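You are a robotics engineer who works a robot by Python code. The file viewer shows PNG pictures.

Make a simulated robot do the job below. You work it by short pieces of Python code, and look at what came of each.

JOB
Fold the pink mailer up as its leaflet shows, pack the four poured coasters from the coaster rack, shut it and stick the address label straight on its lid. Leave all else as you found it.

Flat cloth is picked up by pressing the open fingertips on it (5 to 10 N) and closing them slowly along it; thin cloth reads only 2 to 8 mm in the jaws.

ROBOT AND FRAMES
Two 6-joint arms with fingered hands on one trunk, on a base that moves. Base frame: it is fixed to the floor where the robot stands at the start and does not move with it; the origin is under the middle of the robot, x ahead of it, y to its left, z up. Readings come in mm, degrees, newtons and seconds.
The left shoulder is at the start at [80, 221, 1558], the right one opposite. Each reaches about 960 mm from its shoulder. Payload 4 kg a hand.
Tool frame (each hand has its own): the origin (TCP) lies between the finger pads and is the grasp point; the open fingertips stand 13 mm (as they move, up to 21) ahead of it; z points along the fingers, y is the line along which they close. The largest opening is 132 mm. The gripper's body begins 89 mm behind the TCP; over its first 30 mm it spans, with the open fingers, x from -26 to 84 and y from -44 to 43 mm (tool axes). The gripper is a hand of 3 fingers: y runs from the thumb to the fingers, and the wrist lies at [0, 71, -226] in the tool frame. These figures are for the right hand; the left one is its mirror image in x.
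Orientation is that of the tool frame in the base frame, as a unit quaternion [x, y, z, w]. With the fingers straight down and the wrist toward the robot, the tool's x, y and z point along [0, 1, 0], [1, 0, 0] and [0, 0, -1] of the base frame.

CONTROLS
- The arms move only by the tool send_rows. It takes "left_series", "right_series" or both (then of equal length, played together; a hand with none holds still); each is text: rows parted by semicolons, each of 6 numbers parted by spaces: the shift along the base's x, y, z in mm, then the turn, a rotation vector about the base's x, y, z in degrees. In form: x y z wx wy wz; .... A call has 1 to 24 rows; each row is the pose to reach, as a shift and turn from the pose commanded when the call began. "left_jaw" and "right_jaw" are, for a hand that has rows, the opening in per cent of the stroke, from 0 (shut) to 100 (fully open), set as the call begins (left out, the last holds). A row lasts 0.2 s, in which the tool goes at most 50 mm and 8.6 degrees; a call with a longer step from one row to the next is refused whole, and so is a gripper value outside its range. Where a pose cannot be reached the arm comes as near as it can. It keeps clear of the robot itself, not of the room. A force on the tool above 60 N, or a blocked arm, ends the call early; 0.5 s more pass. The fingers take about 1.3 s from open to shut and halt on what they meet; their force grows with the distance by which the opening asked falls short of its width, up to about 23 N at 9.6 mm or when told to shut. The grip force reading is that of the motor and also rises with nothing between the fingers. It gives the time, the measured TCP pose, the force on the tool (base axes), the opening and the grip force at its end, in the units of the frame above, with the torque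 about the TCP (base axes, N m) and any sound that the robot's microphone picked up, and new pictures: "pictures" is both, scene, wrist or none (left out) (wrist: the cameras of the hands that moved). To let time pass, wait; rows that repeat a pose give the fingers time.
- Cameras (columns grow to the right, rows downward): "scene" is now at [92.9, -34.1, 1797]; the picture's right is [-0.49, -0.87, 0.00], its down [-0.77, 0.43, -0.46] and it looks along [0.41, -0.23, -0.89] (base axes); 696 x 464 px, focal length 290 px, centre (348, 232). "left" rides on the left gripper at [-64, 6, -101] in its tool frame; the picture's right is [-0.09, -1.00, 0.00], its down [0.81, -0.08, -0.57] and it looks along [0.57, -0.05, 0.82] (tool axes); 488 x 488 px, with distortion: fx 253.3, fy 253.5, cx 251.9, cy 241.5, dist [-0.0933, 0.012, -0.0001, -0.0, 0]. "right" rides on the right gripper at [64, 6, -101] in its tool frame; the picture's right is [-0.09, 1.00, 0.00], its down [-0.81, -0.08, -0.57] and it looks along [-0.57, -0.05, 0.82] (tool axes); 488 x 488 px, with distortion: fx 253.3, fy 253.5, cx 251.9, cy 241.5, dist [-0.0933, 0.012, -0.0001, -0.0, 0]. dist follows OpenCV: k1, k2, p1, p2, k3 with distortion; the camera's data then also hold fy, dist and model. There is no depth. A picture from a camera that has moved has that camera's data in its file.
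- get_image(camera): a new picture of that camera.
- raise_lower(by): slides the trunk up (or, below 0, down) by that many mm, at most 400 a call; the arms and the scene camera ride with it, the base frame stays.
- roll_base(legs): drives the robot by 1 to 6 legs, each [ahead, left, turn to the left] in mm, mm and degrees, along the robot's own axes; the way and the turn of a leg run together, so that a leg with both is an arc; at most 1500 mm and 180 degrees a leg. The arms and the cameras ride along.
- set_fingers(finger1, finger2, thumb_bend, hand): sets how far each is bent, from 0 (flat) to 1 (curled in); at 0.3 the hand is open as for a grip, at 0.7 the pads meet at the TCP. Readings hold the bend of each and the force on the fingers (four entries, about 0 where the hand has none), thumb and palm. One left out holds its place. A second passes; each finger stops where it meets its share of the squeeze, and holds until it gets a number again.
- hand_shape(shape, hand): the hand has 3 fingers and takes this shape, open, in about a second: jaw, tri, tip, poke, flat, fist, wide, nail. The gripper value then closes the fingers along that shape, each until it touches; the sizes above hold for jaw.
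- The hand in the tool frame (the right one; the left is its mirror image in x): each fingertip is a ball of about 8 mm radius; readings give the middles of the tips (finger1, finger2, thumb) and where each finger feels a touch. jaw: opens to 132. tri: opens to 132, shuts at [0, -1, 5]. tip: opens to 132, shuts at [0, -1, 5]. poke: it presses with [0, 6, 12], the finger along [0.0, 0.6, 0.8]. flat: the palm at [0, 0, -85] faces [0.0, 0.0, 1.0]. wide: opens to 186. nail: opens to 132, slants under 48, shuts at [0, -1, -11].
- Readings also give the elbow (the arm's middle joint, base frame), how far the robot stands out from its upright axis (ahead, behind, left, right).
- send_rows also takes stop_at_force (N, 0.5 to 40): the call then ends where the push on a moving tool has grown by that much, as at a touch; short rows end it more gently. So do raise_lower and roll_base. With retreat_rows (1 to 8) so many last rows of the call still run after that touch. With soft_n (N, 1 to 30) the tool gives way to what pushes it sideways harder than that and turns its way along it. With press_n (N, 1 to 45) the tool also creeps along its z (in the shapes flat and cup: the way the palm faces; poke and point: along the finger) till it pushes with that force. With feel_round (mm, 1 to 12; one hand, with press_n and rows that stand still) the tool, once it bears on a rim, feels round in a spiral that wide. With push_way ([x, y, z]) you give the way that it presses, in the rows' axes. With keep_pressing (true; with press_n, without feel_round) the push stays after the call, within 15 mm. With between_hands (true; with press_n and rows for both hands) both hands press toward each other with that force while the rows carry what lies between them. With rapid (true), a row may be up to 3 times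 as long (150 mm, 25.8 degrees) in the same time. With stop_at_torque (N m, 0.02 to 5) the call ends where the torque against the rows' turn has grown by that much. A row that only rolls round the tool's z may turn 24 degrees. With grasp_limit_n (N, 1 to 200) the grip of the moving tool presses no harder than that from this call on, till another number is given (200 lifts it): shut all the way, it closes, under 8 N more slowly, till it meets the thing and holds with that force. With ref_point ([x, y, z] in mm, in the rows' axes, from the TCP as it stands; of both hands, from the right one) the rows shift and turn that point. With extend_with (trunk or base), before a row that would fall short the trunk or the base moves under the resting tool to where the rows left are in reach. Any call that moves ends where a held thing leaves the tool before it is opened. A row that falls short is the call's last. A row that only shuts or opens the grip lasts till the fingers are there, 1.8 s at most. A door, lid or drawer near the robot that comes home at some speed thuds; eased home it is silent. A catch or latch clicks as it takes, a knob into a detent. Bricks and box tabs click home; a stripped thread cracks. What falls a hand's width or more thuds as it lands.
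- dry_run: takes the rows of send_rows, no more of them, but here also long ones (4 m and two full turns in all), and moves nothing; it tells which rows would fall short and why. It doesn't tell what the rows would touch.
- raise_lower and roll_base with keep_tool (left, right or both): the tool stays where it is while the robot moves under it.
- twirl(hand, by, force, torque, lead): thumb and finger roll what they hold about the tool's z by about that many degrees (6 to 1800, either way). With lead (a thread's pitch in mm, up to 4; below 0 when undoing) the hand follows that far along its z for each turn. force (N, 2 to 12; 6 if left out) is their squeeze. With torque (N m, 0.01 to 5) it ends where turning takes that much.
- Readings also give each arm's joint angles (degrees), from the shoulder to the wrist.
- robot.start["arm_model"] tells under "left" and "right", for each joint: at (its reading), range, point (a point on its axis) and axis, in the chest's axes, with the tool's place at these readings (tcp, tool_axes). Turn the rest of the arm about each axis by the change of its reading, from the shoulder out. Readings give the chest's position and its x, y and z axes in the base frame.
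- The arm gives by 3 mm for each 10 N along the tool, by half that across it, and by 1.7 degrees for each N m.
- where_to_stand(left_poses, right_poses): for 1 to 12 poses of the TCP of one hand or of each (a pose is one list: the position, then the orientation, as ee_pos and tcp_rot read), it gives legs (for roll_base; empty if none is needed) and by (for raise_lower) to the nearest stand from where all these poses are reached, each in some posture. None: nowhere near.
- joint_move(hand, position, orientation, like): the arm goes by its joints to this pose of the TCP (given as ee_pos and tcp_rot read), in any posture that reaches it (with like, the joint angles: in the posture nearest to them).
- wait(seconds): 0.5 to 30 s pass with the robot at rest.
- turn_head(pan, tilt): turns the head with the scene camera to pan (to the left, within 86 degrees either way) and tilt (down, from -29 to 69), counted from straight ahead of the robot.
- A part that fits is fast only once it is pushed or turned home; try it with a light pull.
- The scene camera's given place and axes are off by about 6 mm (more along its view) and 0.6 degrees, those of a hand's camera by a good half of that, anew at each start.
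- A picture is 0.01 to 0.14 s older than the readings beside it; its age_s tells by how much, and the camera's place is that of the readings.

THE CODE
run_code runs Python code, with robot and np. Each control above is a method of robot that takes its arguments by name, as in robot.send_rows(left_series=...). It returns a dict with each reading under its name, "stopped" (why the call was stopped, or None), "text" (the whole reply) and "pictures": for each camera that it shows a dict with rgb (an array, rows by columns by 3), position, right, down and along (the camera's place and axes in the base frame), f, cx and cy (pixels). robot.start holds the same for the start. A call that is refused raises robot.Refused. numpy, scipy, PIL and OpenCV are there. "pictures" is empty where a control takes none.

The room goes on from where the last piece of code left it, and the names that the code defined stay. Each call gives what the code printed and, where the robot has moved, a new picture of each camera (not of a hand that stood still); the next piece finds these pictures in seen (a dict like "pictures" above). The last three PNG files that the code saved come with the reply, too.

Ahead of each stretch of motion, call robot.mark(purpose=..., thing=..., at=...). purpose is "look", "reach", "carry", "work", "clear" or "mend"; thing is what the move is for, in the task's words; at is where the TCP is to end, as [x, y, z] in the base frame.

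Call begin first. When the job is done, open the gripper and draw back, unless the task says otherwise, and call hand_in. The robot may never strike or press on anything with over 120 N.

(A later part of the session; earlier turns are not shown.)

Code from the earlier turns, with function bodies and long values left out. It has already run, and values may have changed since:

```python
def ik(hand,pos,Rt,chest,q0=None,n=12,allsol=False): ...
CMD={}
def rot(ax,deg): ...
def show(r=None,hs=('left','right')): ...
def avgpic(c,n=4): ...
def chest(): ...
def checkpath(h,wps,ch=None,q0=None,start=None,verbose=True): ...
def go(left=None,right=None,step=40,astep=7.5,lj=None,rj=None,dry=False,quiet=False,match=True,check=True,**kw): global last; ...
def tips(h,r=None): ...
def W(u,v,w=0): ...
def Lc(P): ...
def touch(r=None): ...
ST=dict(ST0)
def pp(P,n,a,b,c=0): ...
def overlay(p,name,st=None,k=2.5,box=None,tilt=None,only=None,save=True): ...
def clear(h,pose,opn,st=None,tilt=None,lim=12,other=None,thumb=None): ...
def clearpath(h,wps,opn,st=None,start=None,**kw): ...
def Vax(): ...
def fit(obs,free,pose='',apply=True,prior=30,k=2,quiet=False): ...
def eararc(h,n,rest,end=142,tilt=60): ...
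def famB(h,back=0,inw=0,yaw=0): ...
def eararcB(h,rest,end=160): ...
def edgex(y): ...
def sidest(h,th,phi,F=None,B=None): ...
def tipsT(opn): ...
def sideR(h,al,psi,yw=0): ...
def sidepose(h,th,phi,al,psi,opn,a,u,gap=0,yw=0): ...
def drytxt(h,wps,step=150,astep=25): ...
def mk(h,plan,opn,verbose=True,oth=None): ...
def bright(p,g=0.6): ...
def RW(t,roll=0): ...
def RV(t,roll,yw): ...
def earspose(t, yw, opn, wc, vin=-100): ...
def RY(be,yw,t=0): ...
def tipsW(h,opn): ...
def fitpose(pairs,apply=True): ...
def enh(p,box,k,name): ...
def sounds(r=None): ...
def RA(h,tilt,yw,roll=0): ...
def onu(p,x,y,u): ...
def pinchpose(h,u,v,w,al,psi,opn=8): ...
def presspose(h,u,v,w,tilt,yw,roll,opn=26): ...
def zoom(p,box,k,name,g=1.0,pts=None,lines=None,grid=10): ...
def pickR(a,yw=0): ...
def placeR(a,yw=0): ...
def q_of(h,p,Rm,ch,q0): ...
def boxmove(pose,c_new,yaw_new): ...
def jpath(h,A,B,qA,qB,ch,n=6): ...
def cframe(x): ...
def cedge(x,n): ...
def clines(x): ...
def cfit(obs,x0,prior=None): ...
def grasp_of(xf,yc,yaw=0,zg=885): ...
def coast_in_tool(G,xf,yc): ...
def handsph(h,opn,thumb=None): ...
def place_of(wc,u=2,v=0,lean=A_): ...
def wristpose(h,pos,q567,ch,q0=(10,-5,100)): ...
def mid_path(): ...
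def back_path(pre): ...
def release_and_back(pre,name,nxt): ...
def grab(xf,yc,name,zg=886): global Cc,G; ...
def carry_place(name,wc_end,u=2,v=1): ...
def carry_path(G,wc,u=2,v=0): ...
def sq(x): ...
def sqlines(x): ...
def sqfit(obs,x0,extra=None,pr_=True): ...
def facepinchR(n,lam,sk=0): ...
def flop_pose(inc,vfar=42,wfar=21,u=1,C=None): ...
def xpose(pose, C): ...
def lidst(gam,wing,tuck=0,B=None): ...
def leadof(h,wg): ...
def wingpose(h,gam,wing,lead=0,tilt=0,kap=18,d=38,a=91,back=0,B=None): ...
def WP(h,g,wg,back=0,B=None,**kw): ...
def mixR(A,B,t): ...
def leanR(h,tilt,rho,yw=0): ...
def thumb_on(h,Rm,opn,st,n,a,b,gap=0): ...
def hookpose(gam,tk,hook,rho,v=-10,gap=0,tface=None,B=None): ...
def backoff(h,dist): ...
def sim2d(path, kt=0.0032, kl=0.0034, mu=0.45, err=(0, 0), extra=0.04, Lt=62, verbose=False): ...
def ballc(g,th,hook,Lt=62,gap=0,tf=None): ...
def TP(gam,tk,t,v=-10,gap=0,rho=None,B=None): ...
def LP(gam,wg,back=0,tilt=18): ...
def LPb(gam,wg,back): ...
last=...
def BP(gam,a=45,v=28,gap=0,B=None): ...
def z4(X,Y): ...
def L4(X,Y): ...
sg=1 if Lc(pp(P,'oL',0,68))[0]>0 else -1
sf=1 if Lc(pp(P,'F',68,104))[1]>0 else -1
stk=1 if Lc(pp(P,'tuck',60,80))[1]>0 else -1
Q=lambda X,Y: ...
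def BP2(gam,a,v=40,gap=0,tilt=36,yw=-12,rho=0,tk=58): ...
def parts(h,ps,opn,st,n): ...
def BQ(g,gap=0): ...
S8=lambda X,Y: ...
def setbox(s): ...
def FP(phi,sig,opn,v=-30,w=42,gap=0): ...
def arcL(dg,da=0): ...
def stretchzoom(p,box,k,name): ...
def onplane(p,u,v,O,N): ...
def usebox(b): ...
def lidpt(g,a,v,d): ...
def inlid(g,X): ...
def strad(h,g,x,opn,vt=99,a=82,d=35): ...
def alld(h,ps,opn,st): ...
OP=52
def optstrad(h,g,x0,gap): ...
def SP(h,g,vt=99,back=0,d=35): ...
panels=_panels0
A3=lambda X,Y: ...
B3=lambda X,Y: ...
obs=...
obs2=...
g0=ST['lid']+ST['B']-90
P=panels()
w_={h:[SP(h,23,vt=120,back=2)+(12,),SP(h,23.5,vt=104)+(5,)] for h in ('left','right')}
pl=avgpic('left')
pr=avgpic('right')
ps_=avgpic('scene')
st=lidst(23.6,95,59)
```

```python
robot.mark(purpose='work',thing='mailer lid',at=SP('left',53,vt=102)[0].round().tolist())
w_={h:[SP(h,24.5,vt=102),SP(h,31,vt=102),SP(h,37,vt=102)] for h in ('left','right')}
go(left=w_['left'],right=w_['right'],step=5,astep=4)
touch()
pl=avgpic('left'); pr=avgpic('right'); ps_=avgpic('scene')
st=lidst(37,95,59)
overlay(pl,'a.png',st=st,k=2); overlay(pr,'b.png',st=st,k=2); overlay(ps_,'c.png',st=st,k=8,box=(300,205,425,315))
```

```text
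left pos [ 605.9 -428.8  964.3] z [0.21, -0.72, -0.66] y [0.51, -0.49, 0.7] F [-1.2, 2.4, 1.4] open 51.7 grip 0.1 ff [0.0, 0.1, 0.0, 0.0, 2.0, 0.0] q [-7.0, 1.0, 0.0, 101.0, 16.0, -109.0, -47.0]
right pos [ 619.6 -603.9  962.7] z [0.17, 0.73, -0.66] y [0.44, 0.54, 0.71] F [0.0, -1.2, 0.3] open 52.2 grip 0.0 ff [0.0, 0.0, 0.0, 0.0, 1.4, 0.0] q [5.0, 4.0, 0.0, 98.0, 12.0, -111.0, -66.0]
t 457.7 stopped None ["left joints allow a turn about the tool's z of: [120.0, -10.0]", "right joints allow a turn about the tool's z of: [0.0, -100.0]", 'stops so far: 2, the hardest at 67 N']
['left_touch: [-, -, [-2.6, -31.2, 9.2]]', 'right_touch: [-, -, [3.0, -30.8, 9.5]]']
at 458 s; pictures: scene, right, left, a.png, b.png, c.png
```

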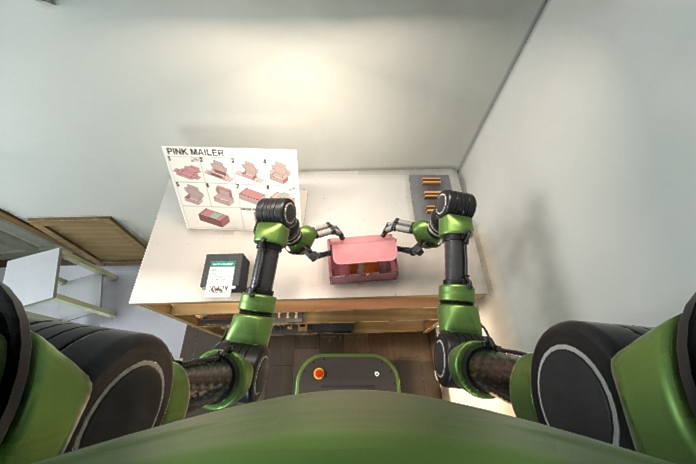

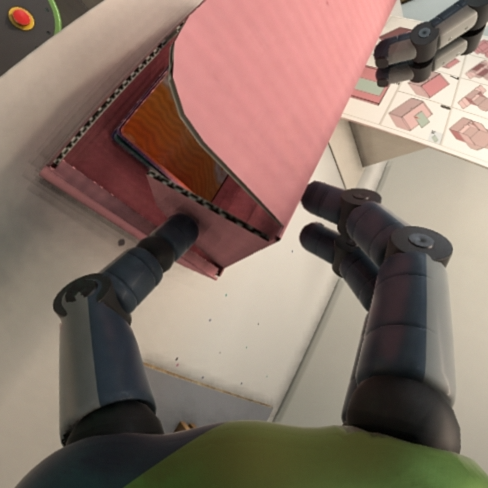

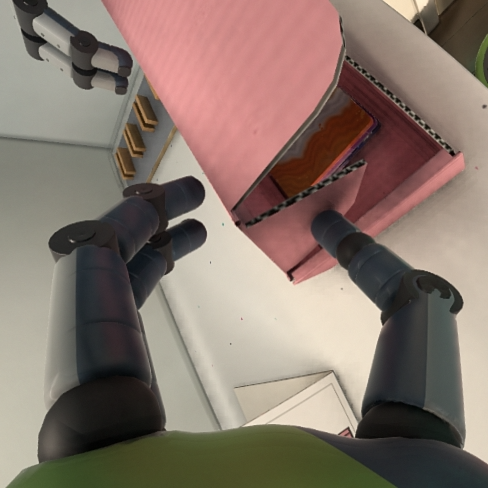

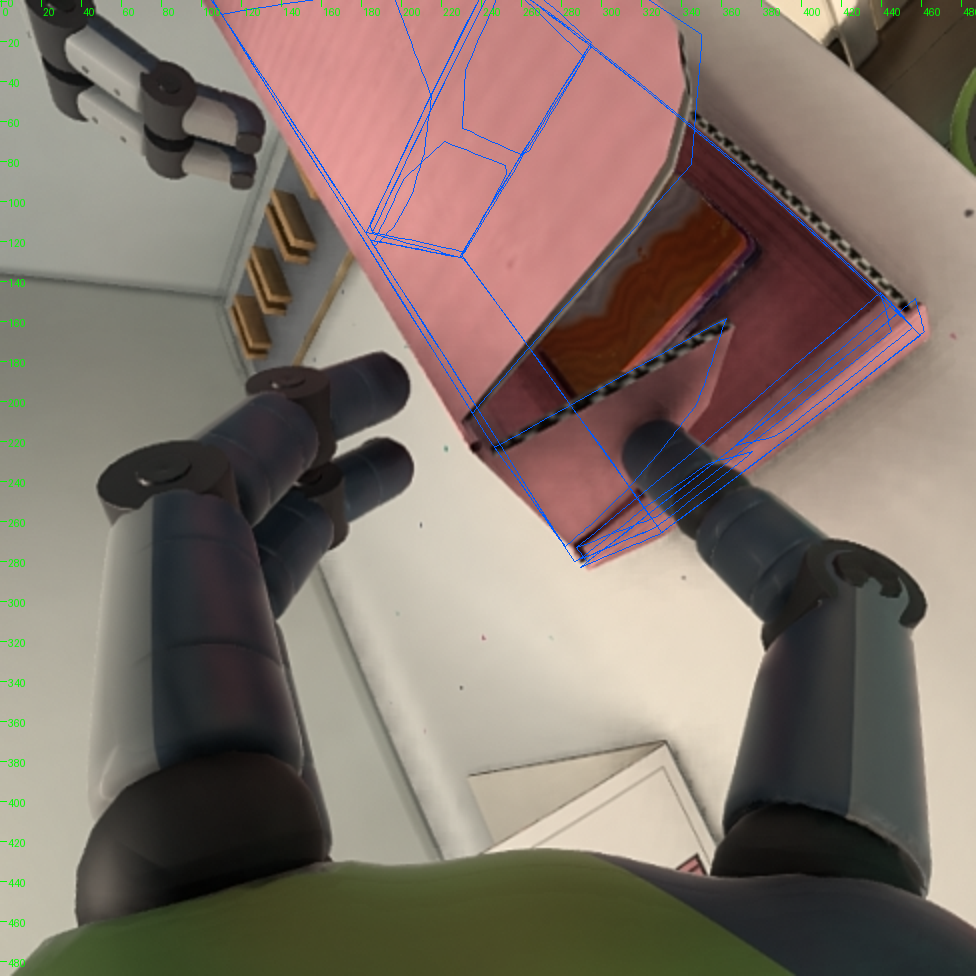

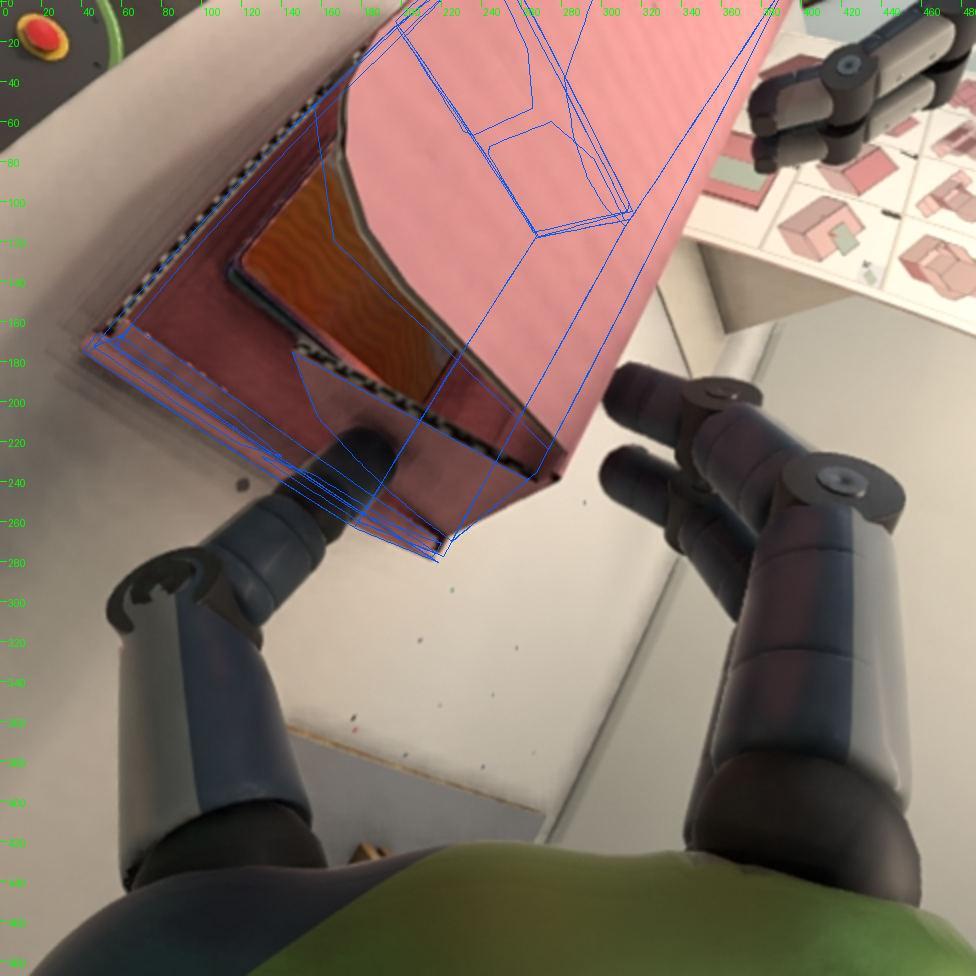

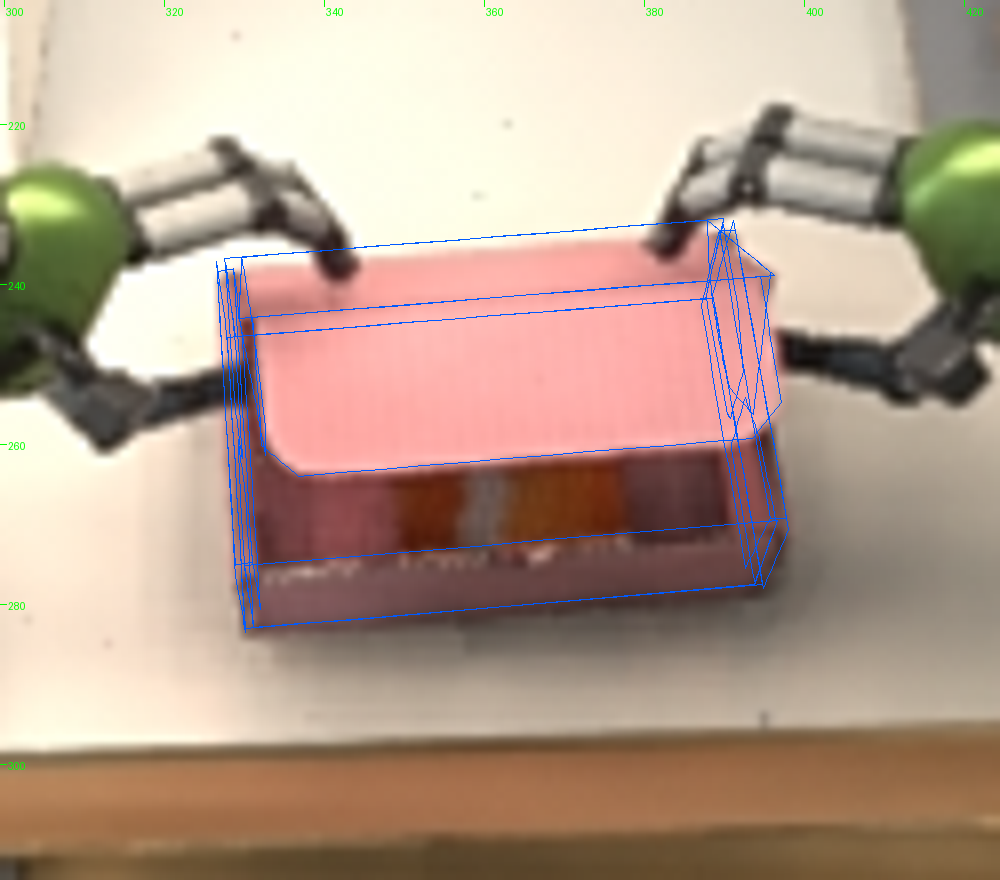

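```python
w_={h:[SP(h,45,vt=102),SP(h,53,vt=102)] for h in ('left','right')}
go(left=w_['left'],right=w_['right'],step=6,astep=4)
touch()
pl=avgpic('left'); pr=avgpic('right'); ps_=avgpic('scene')
st=lidst(52,95,59)
overlay(pl,'a.png',st=st,k=2); overlay(pr,'b.png',st=st,k=2); overlay(ps_,'c.png',st=st,k=8,box=(300,205,425,315))
for h in ('left','right'): print(h,[inlid(52,t_).round(1) for t_ in tips(h)])
```

```text
left pos [ 589.7 -429.7  943.7] z [0.23, -0.76, -0.61] y [0.31, -0.53, 0.79] F [-1.1, 1.8, 1.4] open 52.7 grip 0.0 ff [0.0, 0.1, 0.0, 0.0, 1.6, 0.1] q [-7.0, -5.0, 0.0, 103.0, 14.0, -97.0, -59.0]
right pos [ 604.6 -604.5  942.3] z [0.11, 0.8, -0.58] y [0.23, 0.55, 0.8] F [0.3, -1.6, -0.3] open 53.6 grip 0.0 ff [0.9, 0.0, 0.0, 0.0, 1.4, 0.0] q [8.0, 1.0, 0.0, 96.0, 15.0, -102.0, -82.0]
t 459.5 stopped None ["left joints allow a turn about the tool's z of: [100.0, -50.0]", "right joints allow a turn about the tool's z of: [20.0, -80.0]", 'stops so far: 2, the hardest at 67 N']
['left_touch: [-, -, [-1.7, -31.9, 10.4]]', 'right_touch: [[15.2, 30.9, 7.3], -, [2.1, -31.2, 8.8]]']
left [array([111. ,  62.2, -13.6]), array([ 90.7,  69.3, -24. ]), array([ 81.8, 104. ,  35.6])]
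right [array([109.5, -60.9, -13.2]), array([ 90.4, -68.5, -24. ]), array([  81.6, -103.1,   36.8])]
at 460 s; pictures: scene, right, left, a.png, b.png, c.png
```

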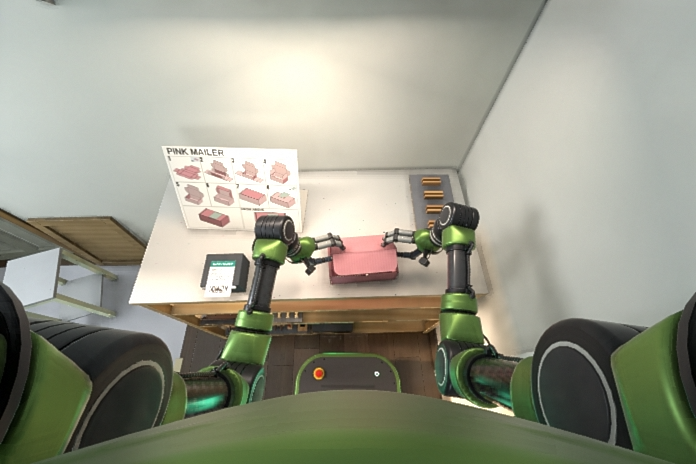

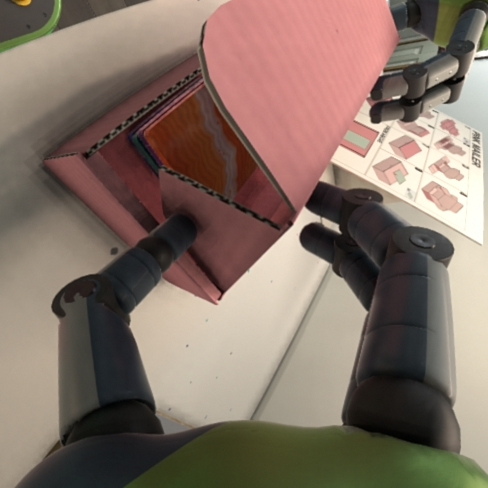

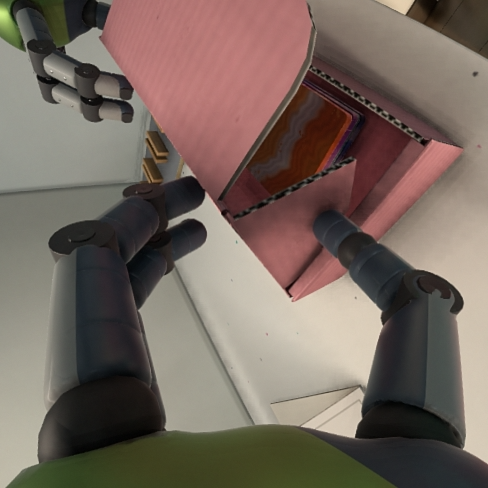

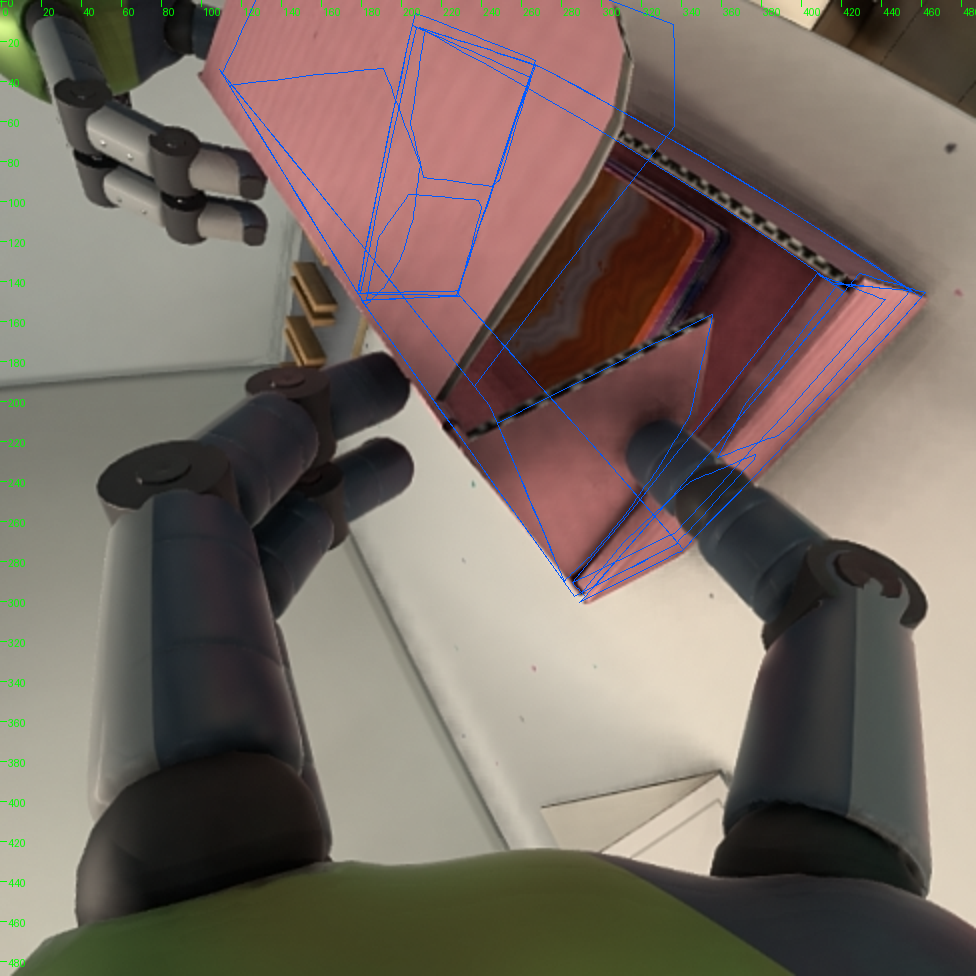

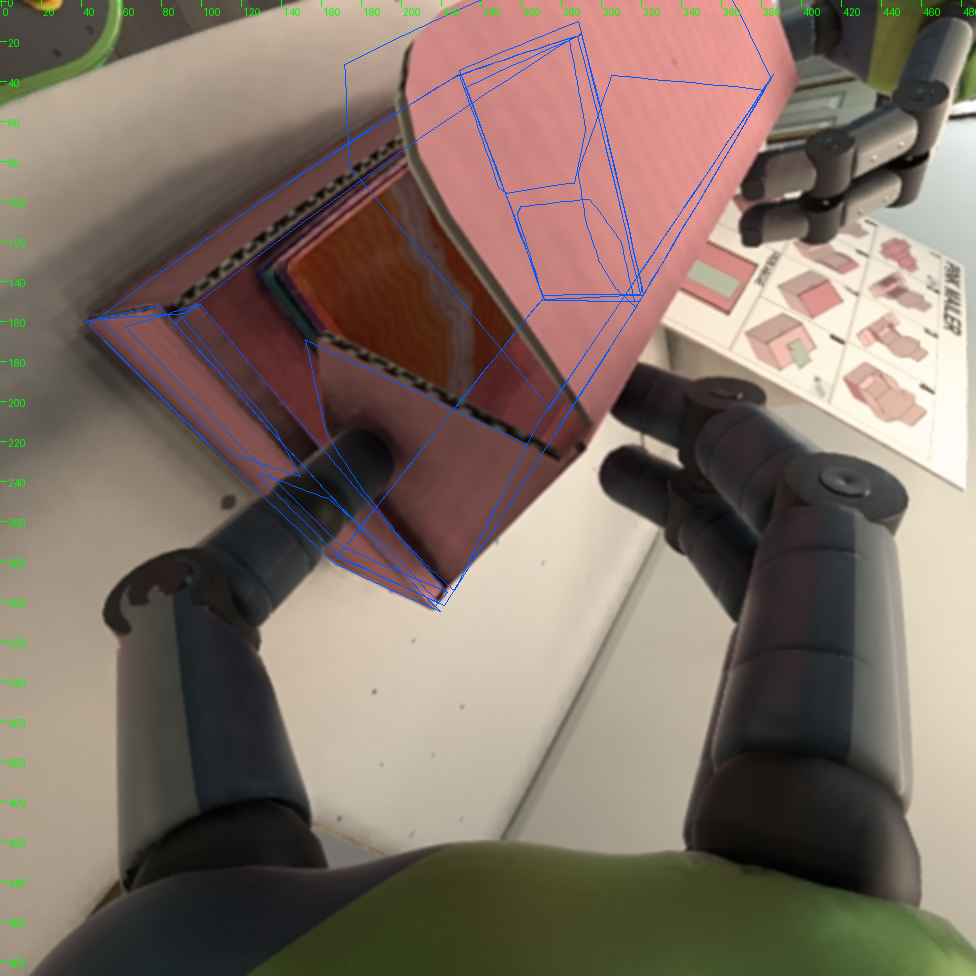

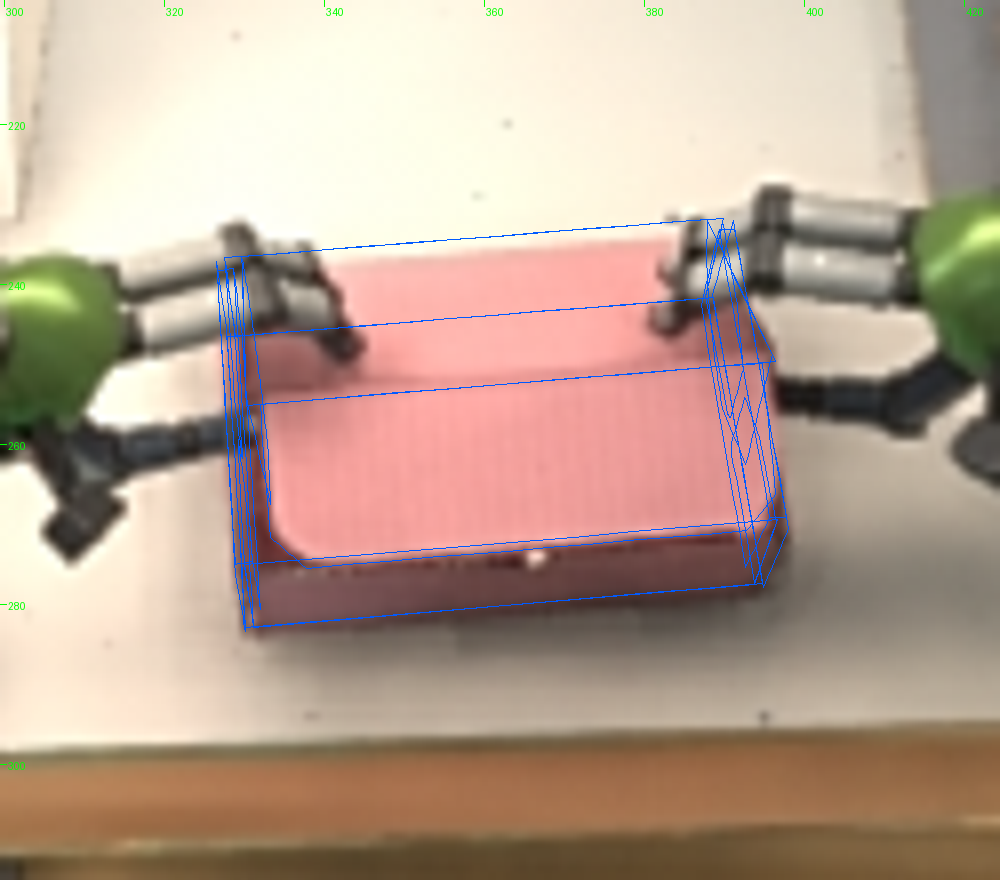

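```python
def LF(g,tilt=30,yw=14,rho=4,a=108,v=66,gap=0):
    Rm=rot(Vax(),rho)@RA('left',tilt,yw,0)
    return (lidpt(g,a,v,-11-gap)-Rm@tipsT(OP)[1],Rm)
qL=np.array(last['left_joint angles'],float)
for g,tilt in ((53,45),(56,32),(63,30),(70,28),(80,28),(90,28)):
    ps=LF(g,tilt); e,q=ik('left',ps[0],ps[1],chest(),q0=qL); st=lidst(g,90,59 if g<57 else 100)
    print(g,round(e,1),q.round(),parts('left',ps,OP,st,'lid'),clear('left',ps,OP,st))
p0,R0=CMD['right']; D=lambda u,v,w: W(u,v,w)-W(0,0,0)
e1=(p0+D(3,-16,8),R0)
tp0=TP(56,59,38,v=-8,gap=12)
e2=(p0+D(-10,-12,52),mixR(R0,tp0[1],.35))
e3=(tp0[0]+D(6,-22,24),mixR(R0,tp0[1],.85))
wr=[e1,e2,e3,tp0]
print([Lc(w[0]).round() for w in wr])
for g in (51,56): clearpath('right',wr,44,lidst(g,90,59),other=(LF(56,32),OP))
wf=[TP(56,tk,t,v=-8) for tk,t in ((60,38),(72,38),(84,37),(96,36),(108,36))]
for tk,ps in zip((60,72,84,96,108),wf): print(tk,clear('right',ps,34,lidst(56,90,tk),other=(LF(56,32),OP),lim=20))
for g,t in ((60,35),(65,33),(70,30)): print(g,clear('right',TP(g,108,t,v=-8),34,lidst(g,90,108),other=(LF(g,30),OP),lim=20))
checkpath('right',wr+wf+[TP(70,108,30,v=-8)])
```

```text
53 0.0 [ -11.   -2.    0.  103.    6. -102.  -59.] {'f1T': -1.0, 'f12': 4.3, 'f2T': 11.7, 'f22': 17.0, 'f11': 20.1} {'lid': (0, 'f1T'), 'wL': (8, 'thT')}
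56 0.0 [ -16.    2.    0.  102.   -5. -112.  -57.] {'f1T': -1.0, 'f12': 5.0, 'f2T': 10.7, 'f22': 16.6, 'f11': 23.8} {'lid': (0, 'f1T')}
63 0.0 [ -18.    1.    0.  101.   -7. -112.  -56.] {'f1T': -1.0, 'f12': 5.4, 'f2T': 8.1, 'f22': 14.5, 'f11': 26.0} {'lid': (0, 'f1T')}
70 0.0 [ -19.    1.    0.  100.   -8. -112.  -55.] {'f1T': -1.0, 'f2T': 5.4, 'f12': 5.8, 'f22': 12.2, 'thT': 27.0} {'lid': (0, 'f1T')}
80 0.0 [ -20.   -0.    0.   98.   -8. -109.  -54.] {'f1T': -1.0, 'f2T': 1.4, 'f12': 6.0, 'f22': 8.4, 'thT': 27.4} {'lid': (0, 'f1T'), 'oL': (9, 'thT'), 'sL': (10, 'thT')}
90 0.0 [ -20.   -1.    0.   96.   -8. -106.  -53.] {'f2T': -2.6, 'f1T': -1.0, 'f22': 4.4, 'f12': 6.0, 'thT': 27.1} {'lid': (-1, 'f2T'), 'oL': (9, 'thT')}
[array([  -4., -103.,  127.]), array([-17., -99., 171.]), array([-82.,  -9., 183.]), array([-88.,  13., 159.])]
right clear {'lid': (-6, 'thT', 9), 'wR': (-3, 'thT', 8), 'tuck': (-5, 'thT', 9)} of 23
right clear {'lid': (1, 'thT', 9), 'wR': (0, 'thT', 0), 'tuck': (2, 'thT', 9)} of 23
60 {'tuck': (0, 'thT')}
72 {'tuck': (0, 'thT')}
84 {'tuck': (0, 'thT')}
96 {'tuck': (0, 'thT')}
108 {'tuck': (0, 'thT')}
60 {'lid': (19, 'f2T'), 'tuck': (0, 'thT')}
65 {'F': (13, 'thT'), 'lid': (16, 'f2T'), 'tuck': (0, 'thT')}
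70 {'F': (5, 'thT'), 'lid': (12, 'f2T'), 'tuck': (0, 'thT')}
right worst 0.0 end q [-39. -27.   0. 110. -43. -56. -35.] min [ -39.  -27.    0.   95.  -43. -104.  -86.] max [ 10.   2.   0. 129.  15. -56. -35.]
at 460 s; pictures: none, as the robot has not moved
```

```python
e1=(p0+D(0,-17,10),R0)
e2=(p0+D(-45,-12,66),mixR(R0,tp0[1],.45))
e3=(tp0[0]+D(0,-30,20),mixR(R0,tp0[1],.85))
wr=[e1+(10,),e2,e3,tp0]
for g in (51,56): clearpath('right',wr,44,lidst(g,90,59),start=(p0+D(0,-10,6),R0),other=(LF(56,32),OP))
wl=[LF(53,50,yw=15,rho=6,a=110,v=63),LF(54.5,41,a=109,v=65),LF(56,32)]
print(inlid(51,CMD['left'][0]+CMD['left'][1]@tipsT(OP)[1]),[ (w[0]-CMD['left'][0]).round(1) for w in wl])
robot.mark(purpose='reach',thing='tuck flap of the mailer lid',at=tp0[0].round().tolist())
go(left=[wl[0]],right=[e1],step=6,astep=3,quiet=True)
go(left=wl[1:],right=wr[1:],rj=18,step=22,astep=7)
touch()
pl=avgpic('left'); pr=avgpic('right'); ps_=avgpic('scene')
st=lidst(56,90,59)
overlay(pl,'a.png',st=st,k=2); overlay(pr,'b.png',st=st,k=2); overlay(ps_,'c.png',st=st,k=8,box=(300,205,425,315))
```

```text
right clear {'lid': (5, 'f1T', 0), 'tuck': (0, 'thT', 21), 'wR': (9, 'thT', 0)} of 22
right clear {'wR': (9, 'thT', 0), 'lid': (11, 'thT', 4), 'tuck': (10, 'thT', 21)} of 22
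[110.18  60.23  -9.61] [array([-1. ,  4.4,  0.1]), array([-1.8,  9.5,  1.8]), array([-3.4, 12.9,  3.8])]
left pos [ 587.6 -418.3  946.3] z [0.11, -0.51, -0.85] y [0.31, -0.8, 0.52] F [1.2, -0.2, 3.1] open 52.2 grip 0.0 ff [2.6, 0.1, 0.0, 0.0, 0.0, 0.1] q [-16.0, 1.0, 0.0, 103.0, -5.0, -112.0, -57.0]
right pos [ 516.5 -511.4  980.9] z [0.38, 0.5, -0.78] y [-0.3, 0.86, 0.41] F [-0.2, 0.1, 0.3] open 32.8 grip 0.0 ff [0.1, 0.0, 0.0, 0.1, 0.1, 0.0] q [-34.0, -22.0, 0.0, 125.0, -24.0, -84.0, -60.0]
t 463.6 stopped None ["left joints allow a turn about the tool's z of: [110.0, 0.0]", "right joints allow a turn about the tool's z of: [250.0, -80.0]", 'stops so far: 2, the hardest at 67 N']
['left_touch: [[-16.7, 34.2, 14.7], -, -]']
at 464 s; pictures: scene, right, left, a.png, b.png, c.png
```

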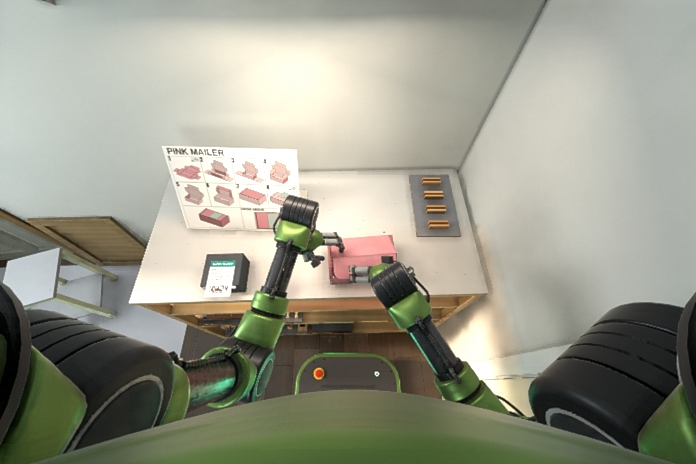

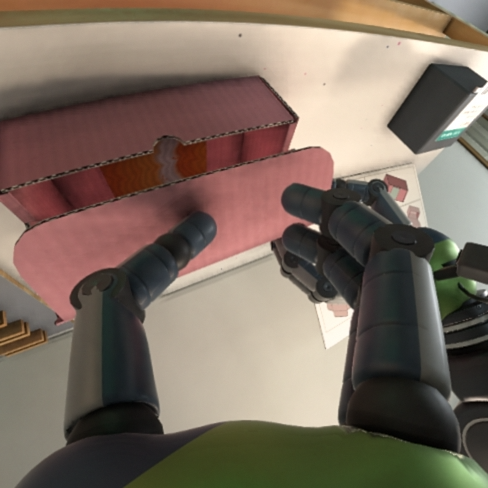

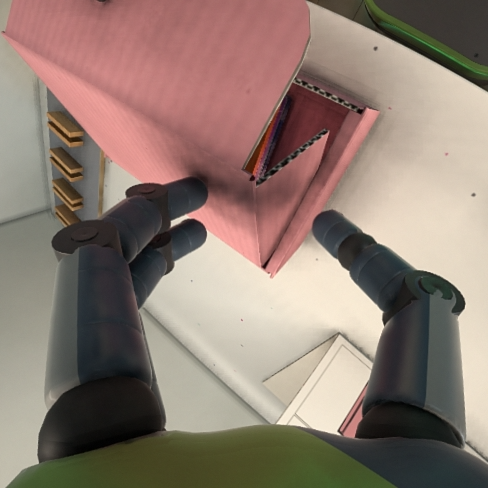

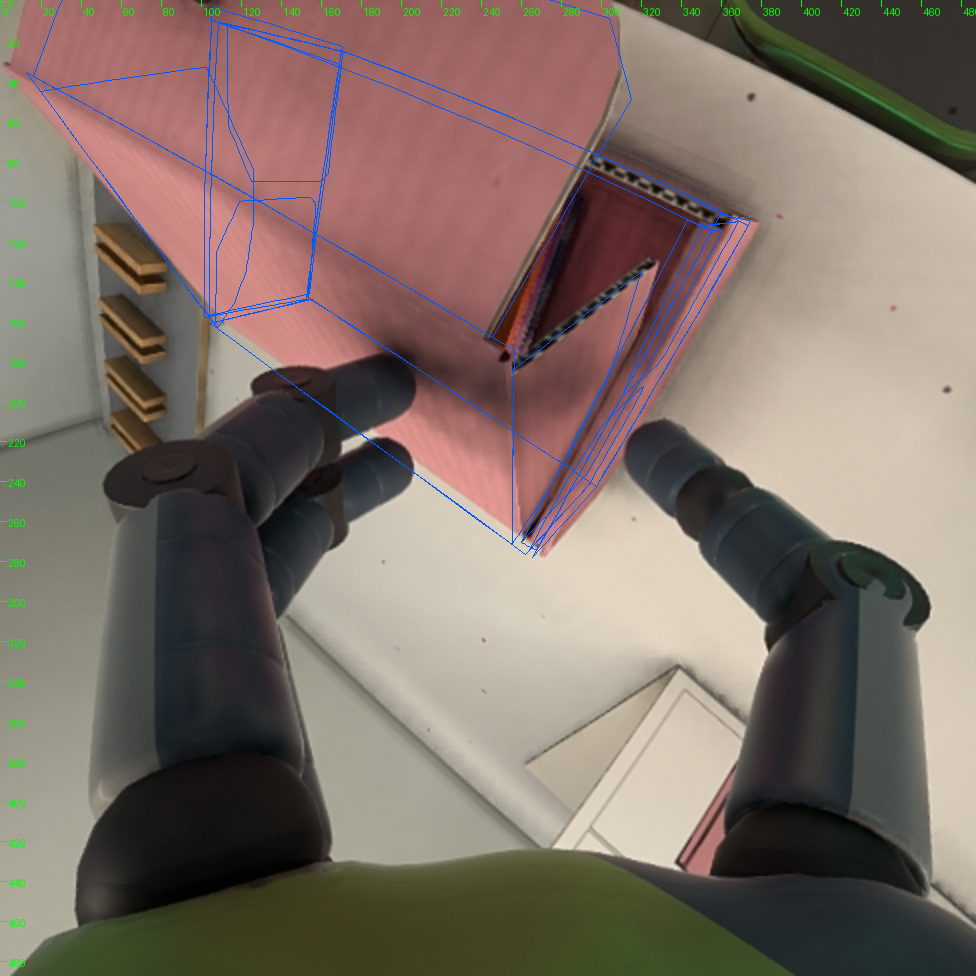

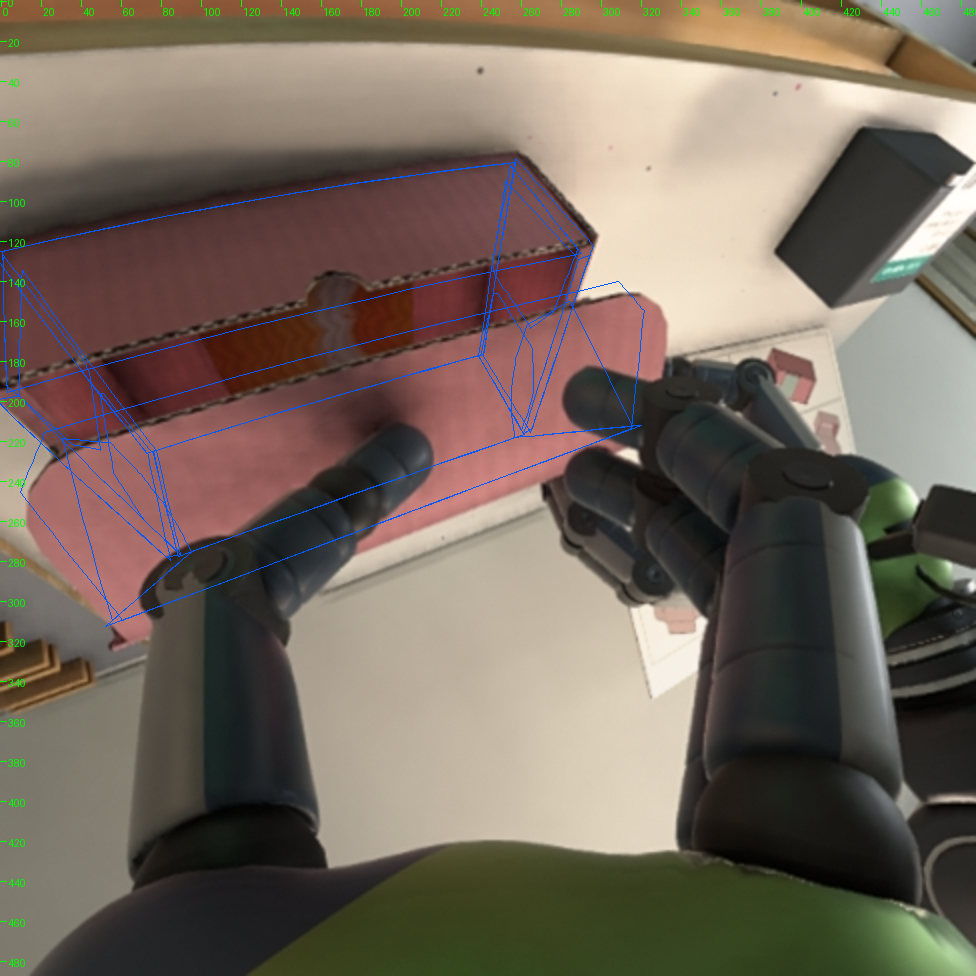

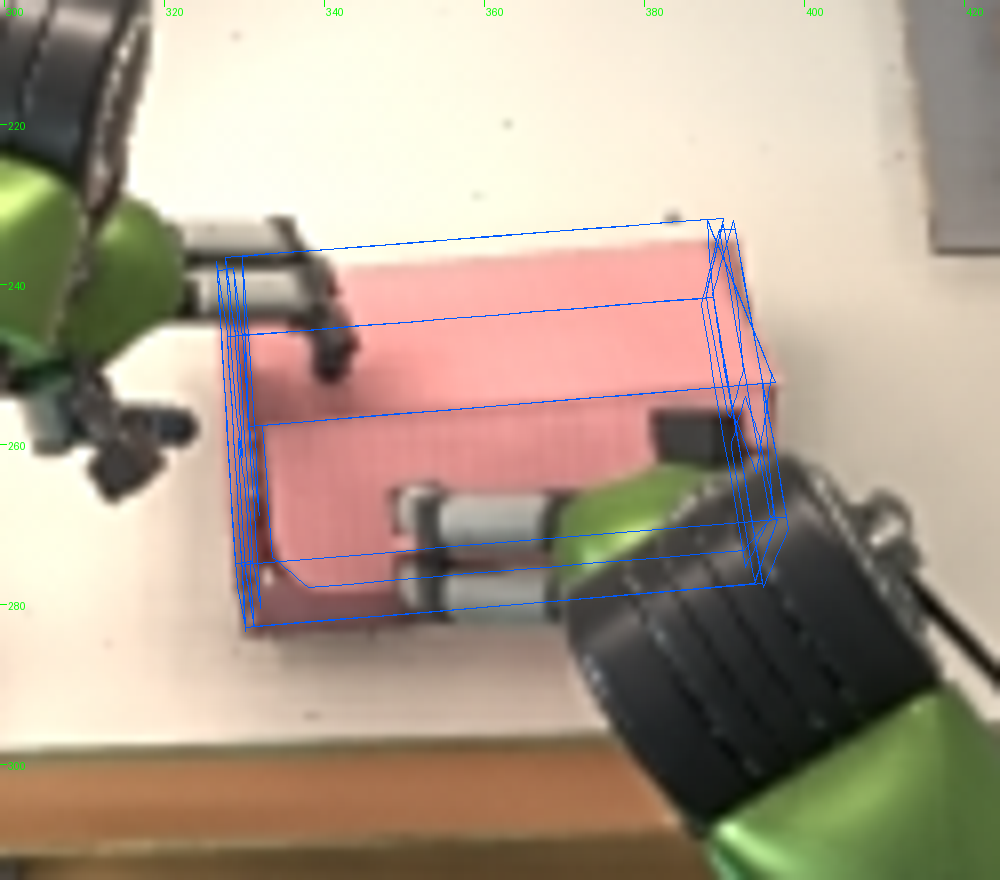

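```python
ST.update(lidst(54,89,59))
obs=[(pl,'tuck',0,92*stk,490,335),(pl,'tuck',0,-92*stk,16,62),(pl,'oL',69.5,68*sg,541,553),(pl,'wL',58,103,652,260),(pl,'wL',0,123,516,362),(pl,'F',68,104*sf,720,226),(pl,'oL',0,-68*sg,752,222),(pl,'B',68,104*sf,528,540),
 (pr,'F',0,104*sf,517,158),(pr,'F',68,104*sf,590,243),(pr,'F',68,13*sf,365,295),(pr,'F',68,-13*sf,306,308),(pr,'tuck',0,-92*stk,122,638),(pr,'tuck',60,78*stk,632,295),(pr,'tuck',60,-78*stk,66,452)]
fit(obs,['B','lid','F','wL','tuck'],'x y yaw',apply=True); g0=ST['lid']+ST['B']-90; print(g0)
P=panels(); print('hinge',Lc(pp(P,'lid',0,0)),'Ftop',Lc(pp(P,'F',68,0)),'crease',Lc(pp(P,'tuck',0,0)),'f1',inlid(g0,tips('left')[0]))
overlay(pl,'a.png',k=2.5,box=(0,0,400,300)); overlay(pr,'b.png',k=2.5,box=(0,50,400,350))
```

```text
{'B': 90.5, 'lid': 52.6, 'F': 92.0, 'wL': 89.2, 'tuck': 58.0} {'c': [603.0, -515.5], 'yaw': 4.7, 'z': 822.5, 'pitch': 0, 'roll': 0, 'dz': 0} res [0.69 1.38 2.86 1.31 3.82 4.83 3.21 4.52 2.29 3.59 6.29 0.86 3.98 4.34 6.08]
53.11597889606804
hinge [65.71 -0.   68.  ] Ftop [-63.9    0.    67.96] crease [-37.48   0.   145.42] f1 [102.08  65.46  -9.88]
at 464 s; pictures: a.png, b.png
```

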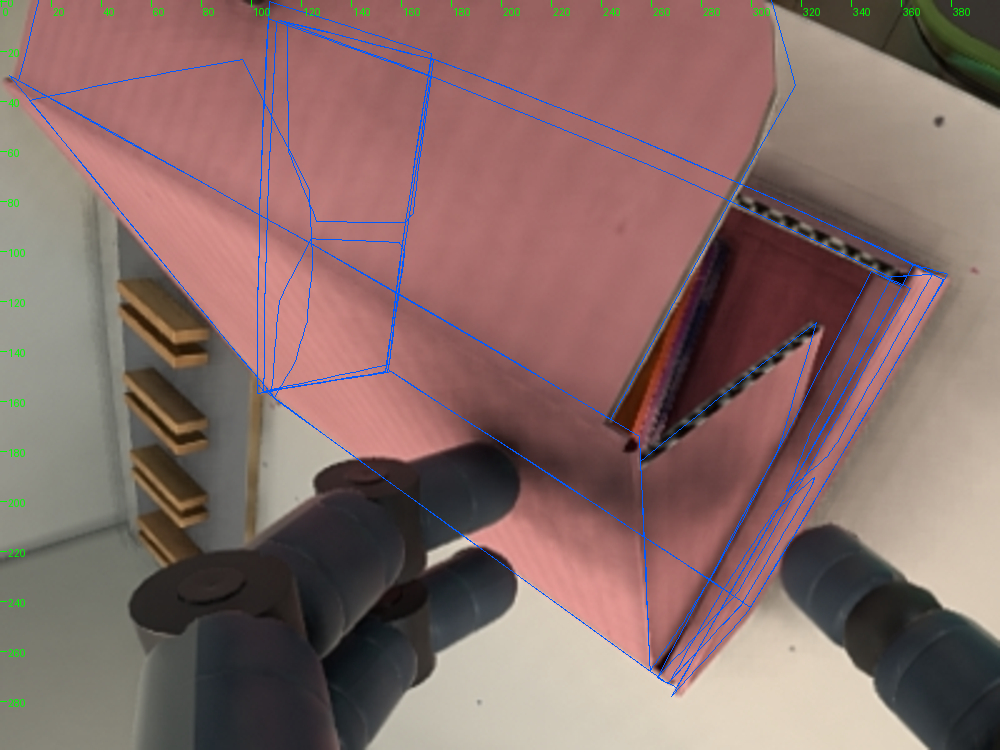

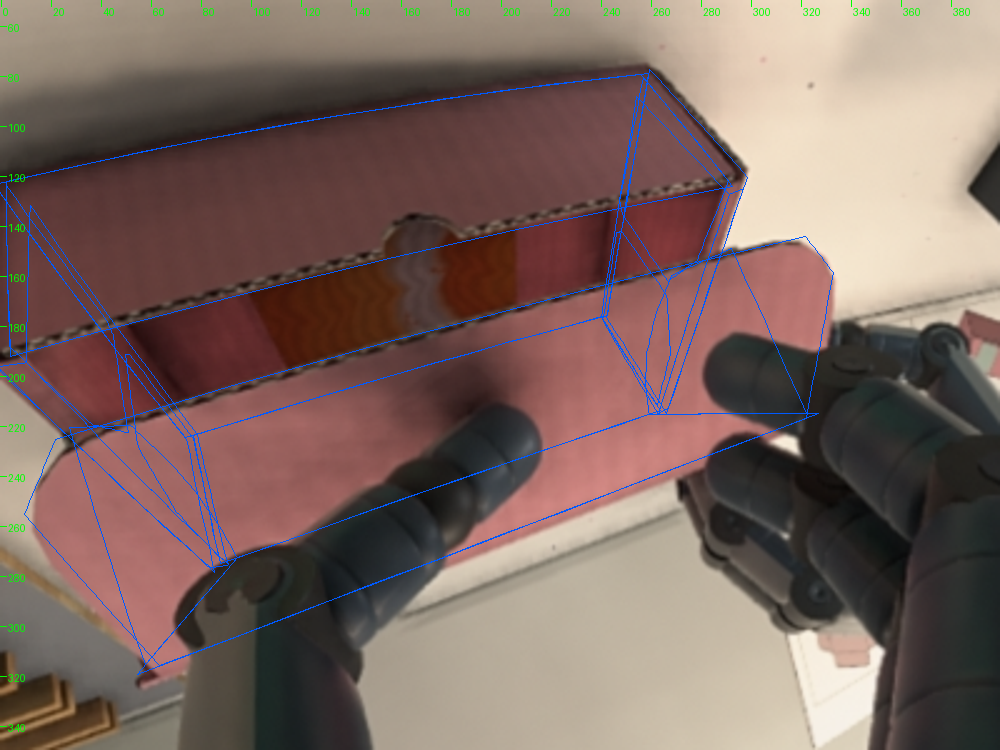

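```python
wf=[TP(53.5,tk,t,v=-6) for tk,t in ((58,39),(70,38),(82,37),(94,36),(104,36),(113,36))]
robot.mark(purpose='work',thing='tuck flap of the mailer lid',at=wf[-1][0].round().tolist())
go(right=wf,step=7); show(hs=['left']); touch()
pl=avgpic('left'); pr=avgpic('right')
st=lidst(53.5,89,113)
overlay(pl,'a.png',st=st,k=2.5,box=(0,0,400,300)); overlay(pr,'b.png',st=st,k=2.5,box=(0,50,400,350))
```

```text
right pos [ 531.8 -506.1  945.8] z [0.61, 0.52, -0.6] y [-0.42, 0.85, 0.31] F [-1.3, -0.8, 1.9] open 32.8 grip 0.0 ff [0.1, 0.0, 0.0, 0.1, 2.6, 0.1] q [-40.0, -27.0, 0.0, 115.0, -42.0, -61.0, -38.0]
t 466.0 stopped None ["right joints allow a turn about the tool's z of: [260.0, -70.0]", 'stops so far: 2, the hardest at 67 N']
left pos [ 587.4 -418.8  946.1] z [0.11, -0.51, -0.85] y [0.31, -0.8, 0.51] F [1.3, 0.8, 0.5] open 53.0 grip 0.1 ff [1.1, 0.0, 0.0, 0.1, 0.0, 0.0] q [-16.0, 1.0, 0.0, 103.0, -6.0, -112.0, -57.0]
t 466.0 stopped None ["right joints allow a turn about the tool's z of: [260.0, -70.0]", 'stops so far: 2, the hardest at 67 N']
['left_touch: [[-16.1, 36.1, 14.3], -, -]', 'right_touch: [-, -, [-5.3, -27.9, 15.7]]']
at 466 s; pictures: scene, right, a.png, b.png
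```

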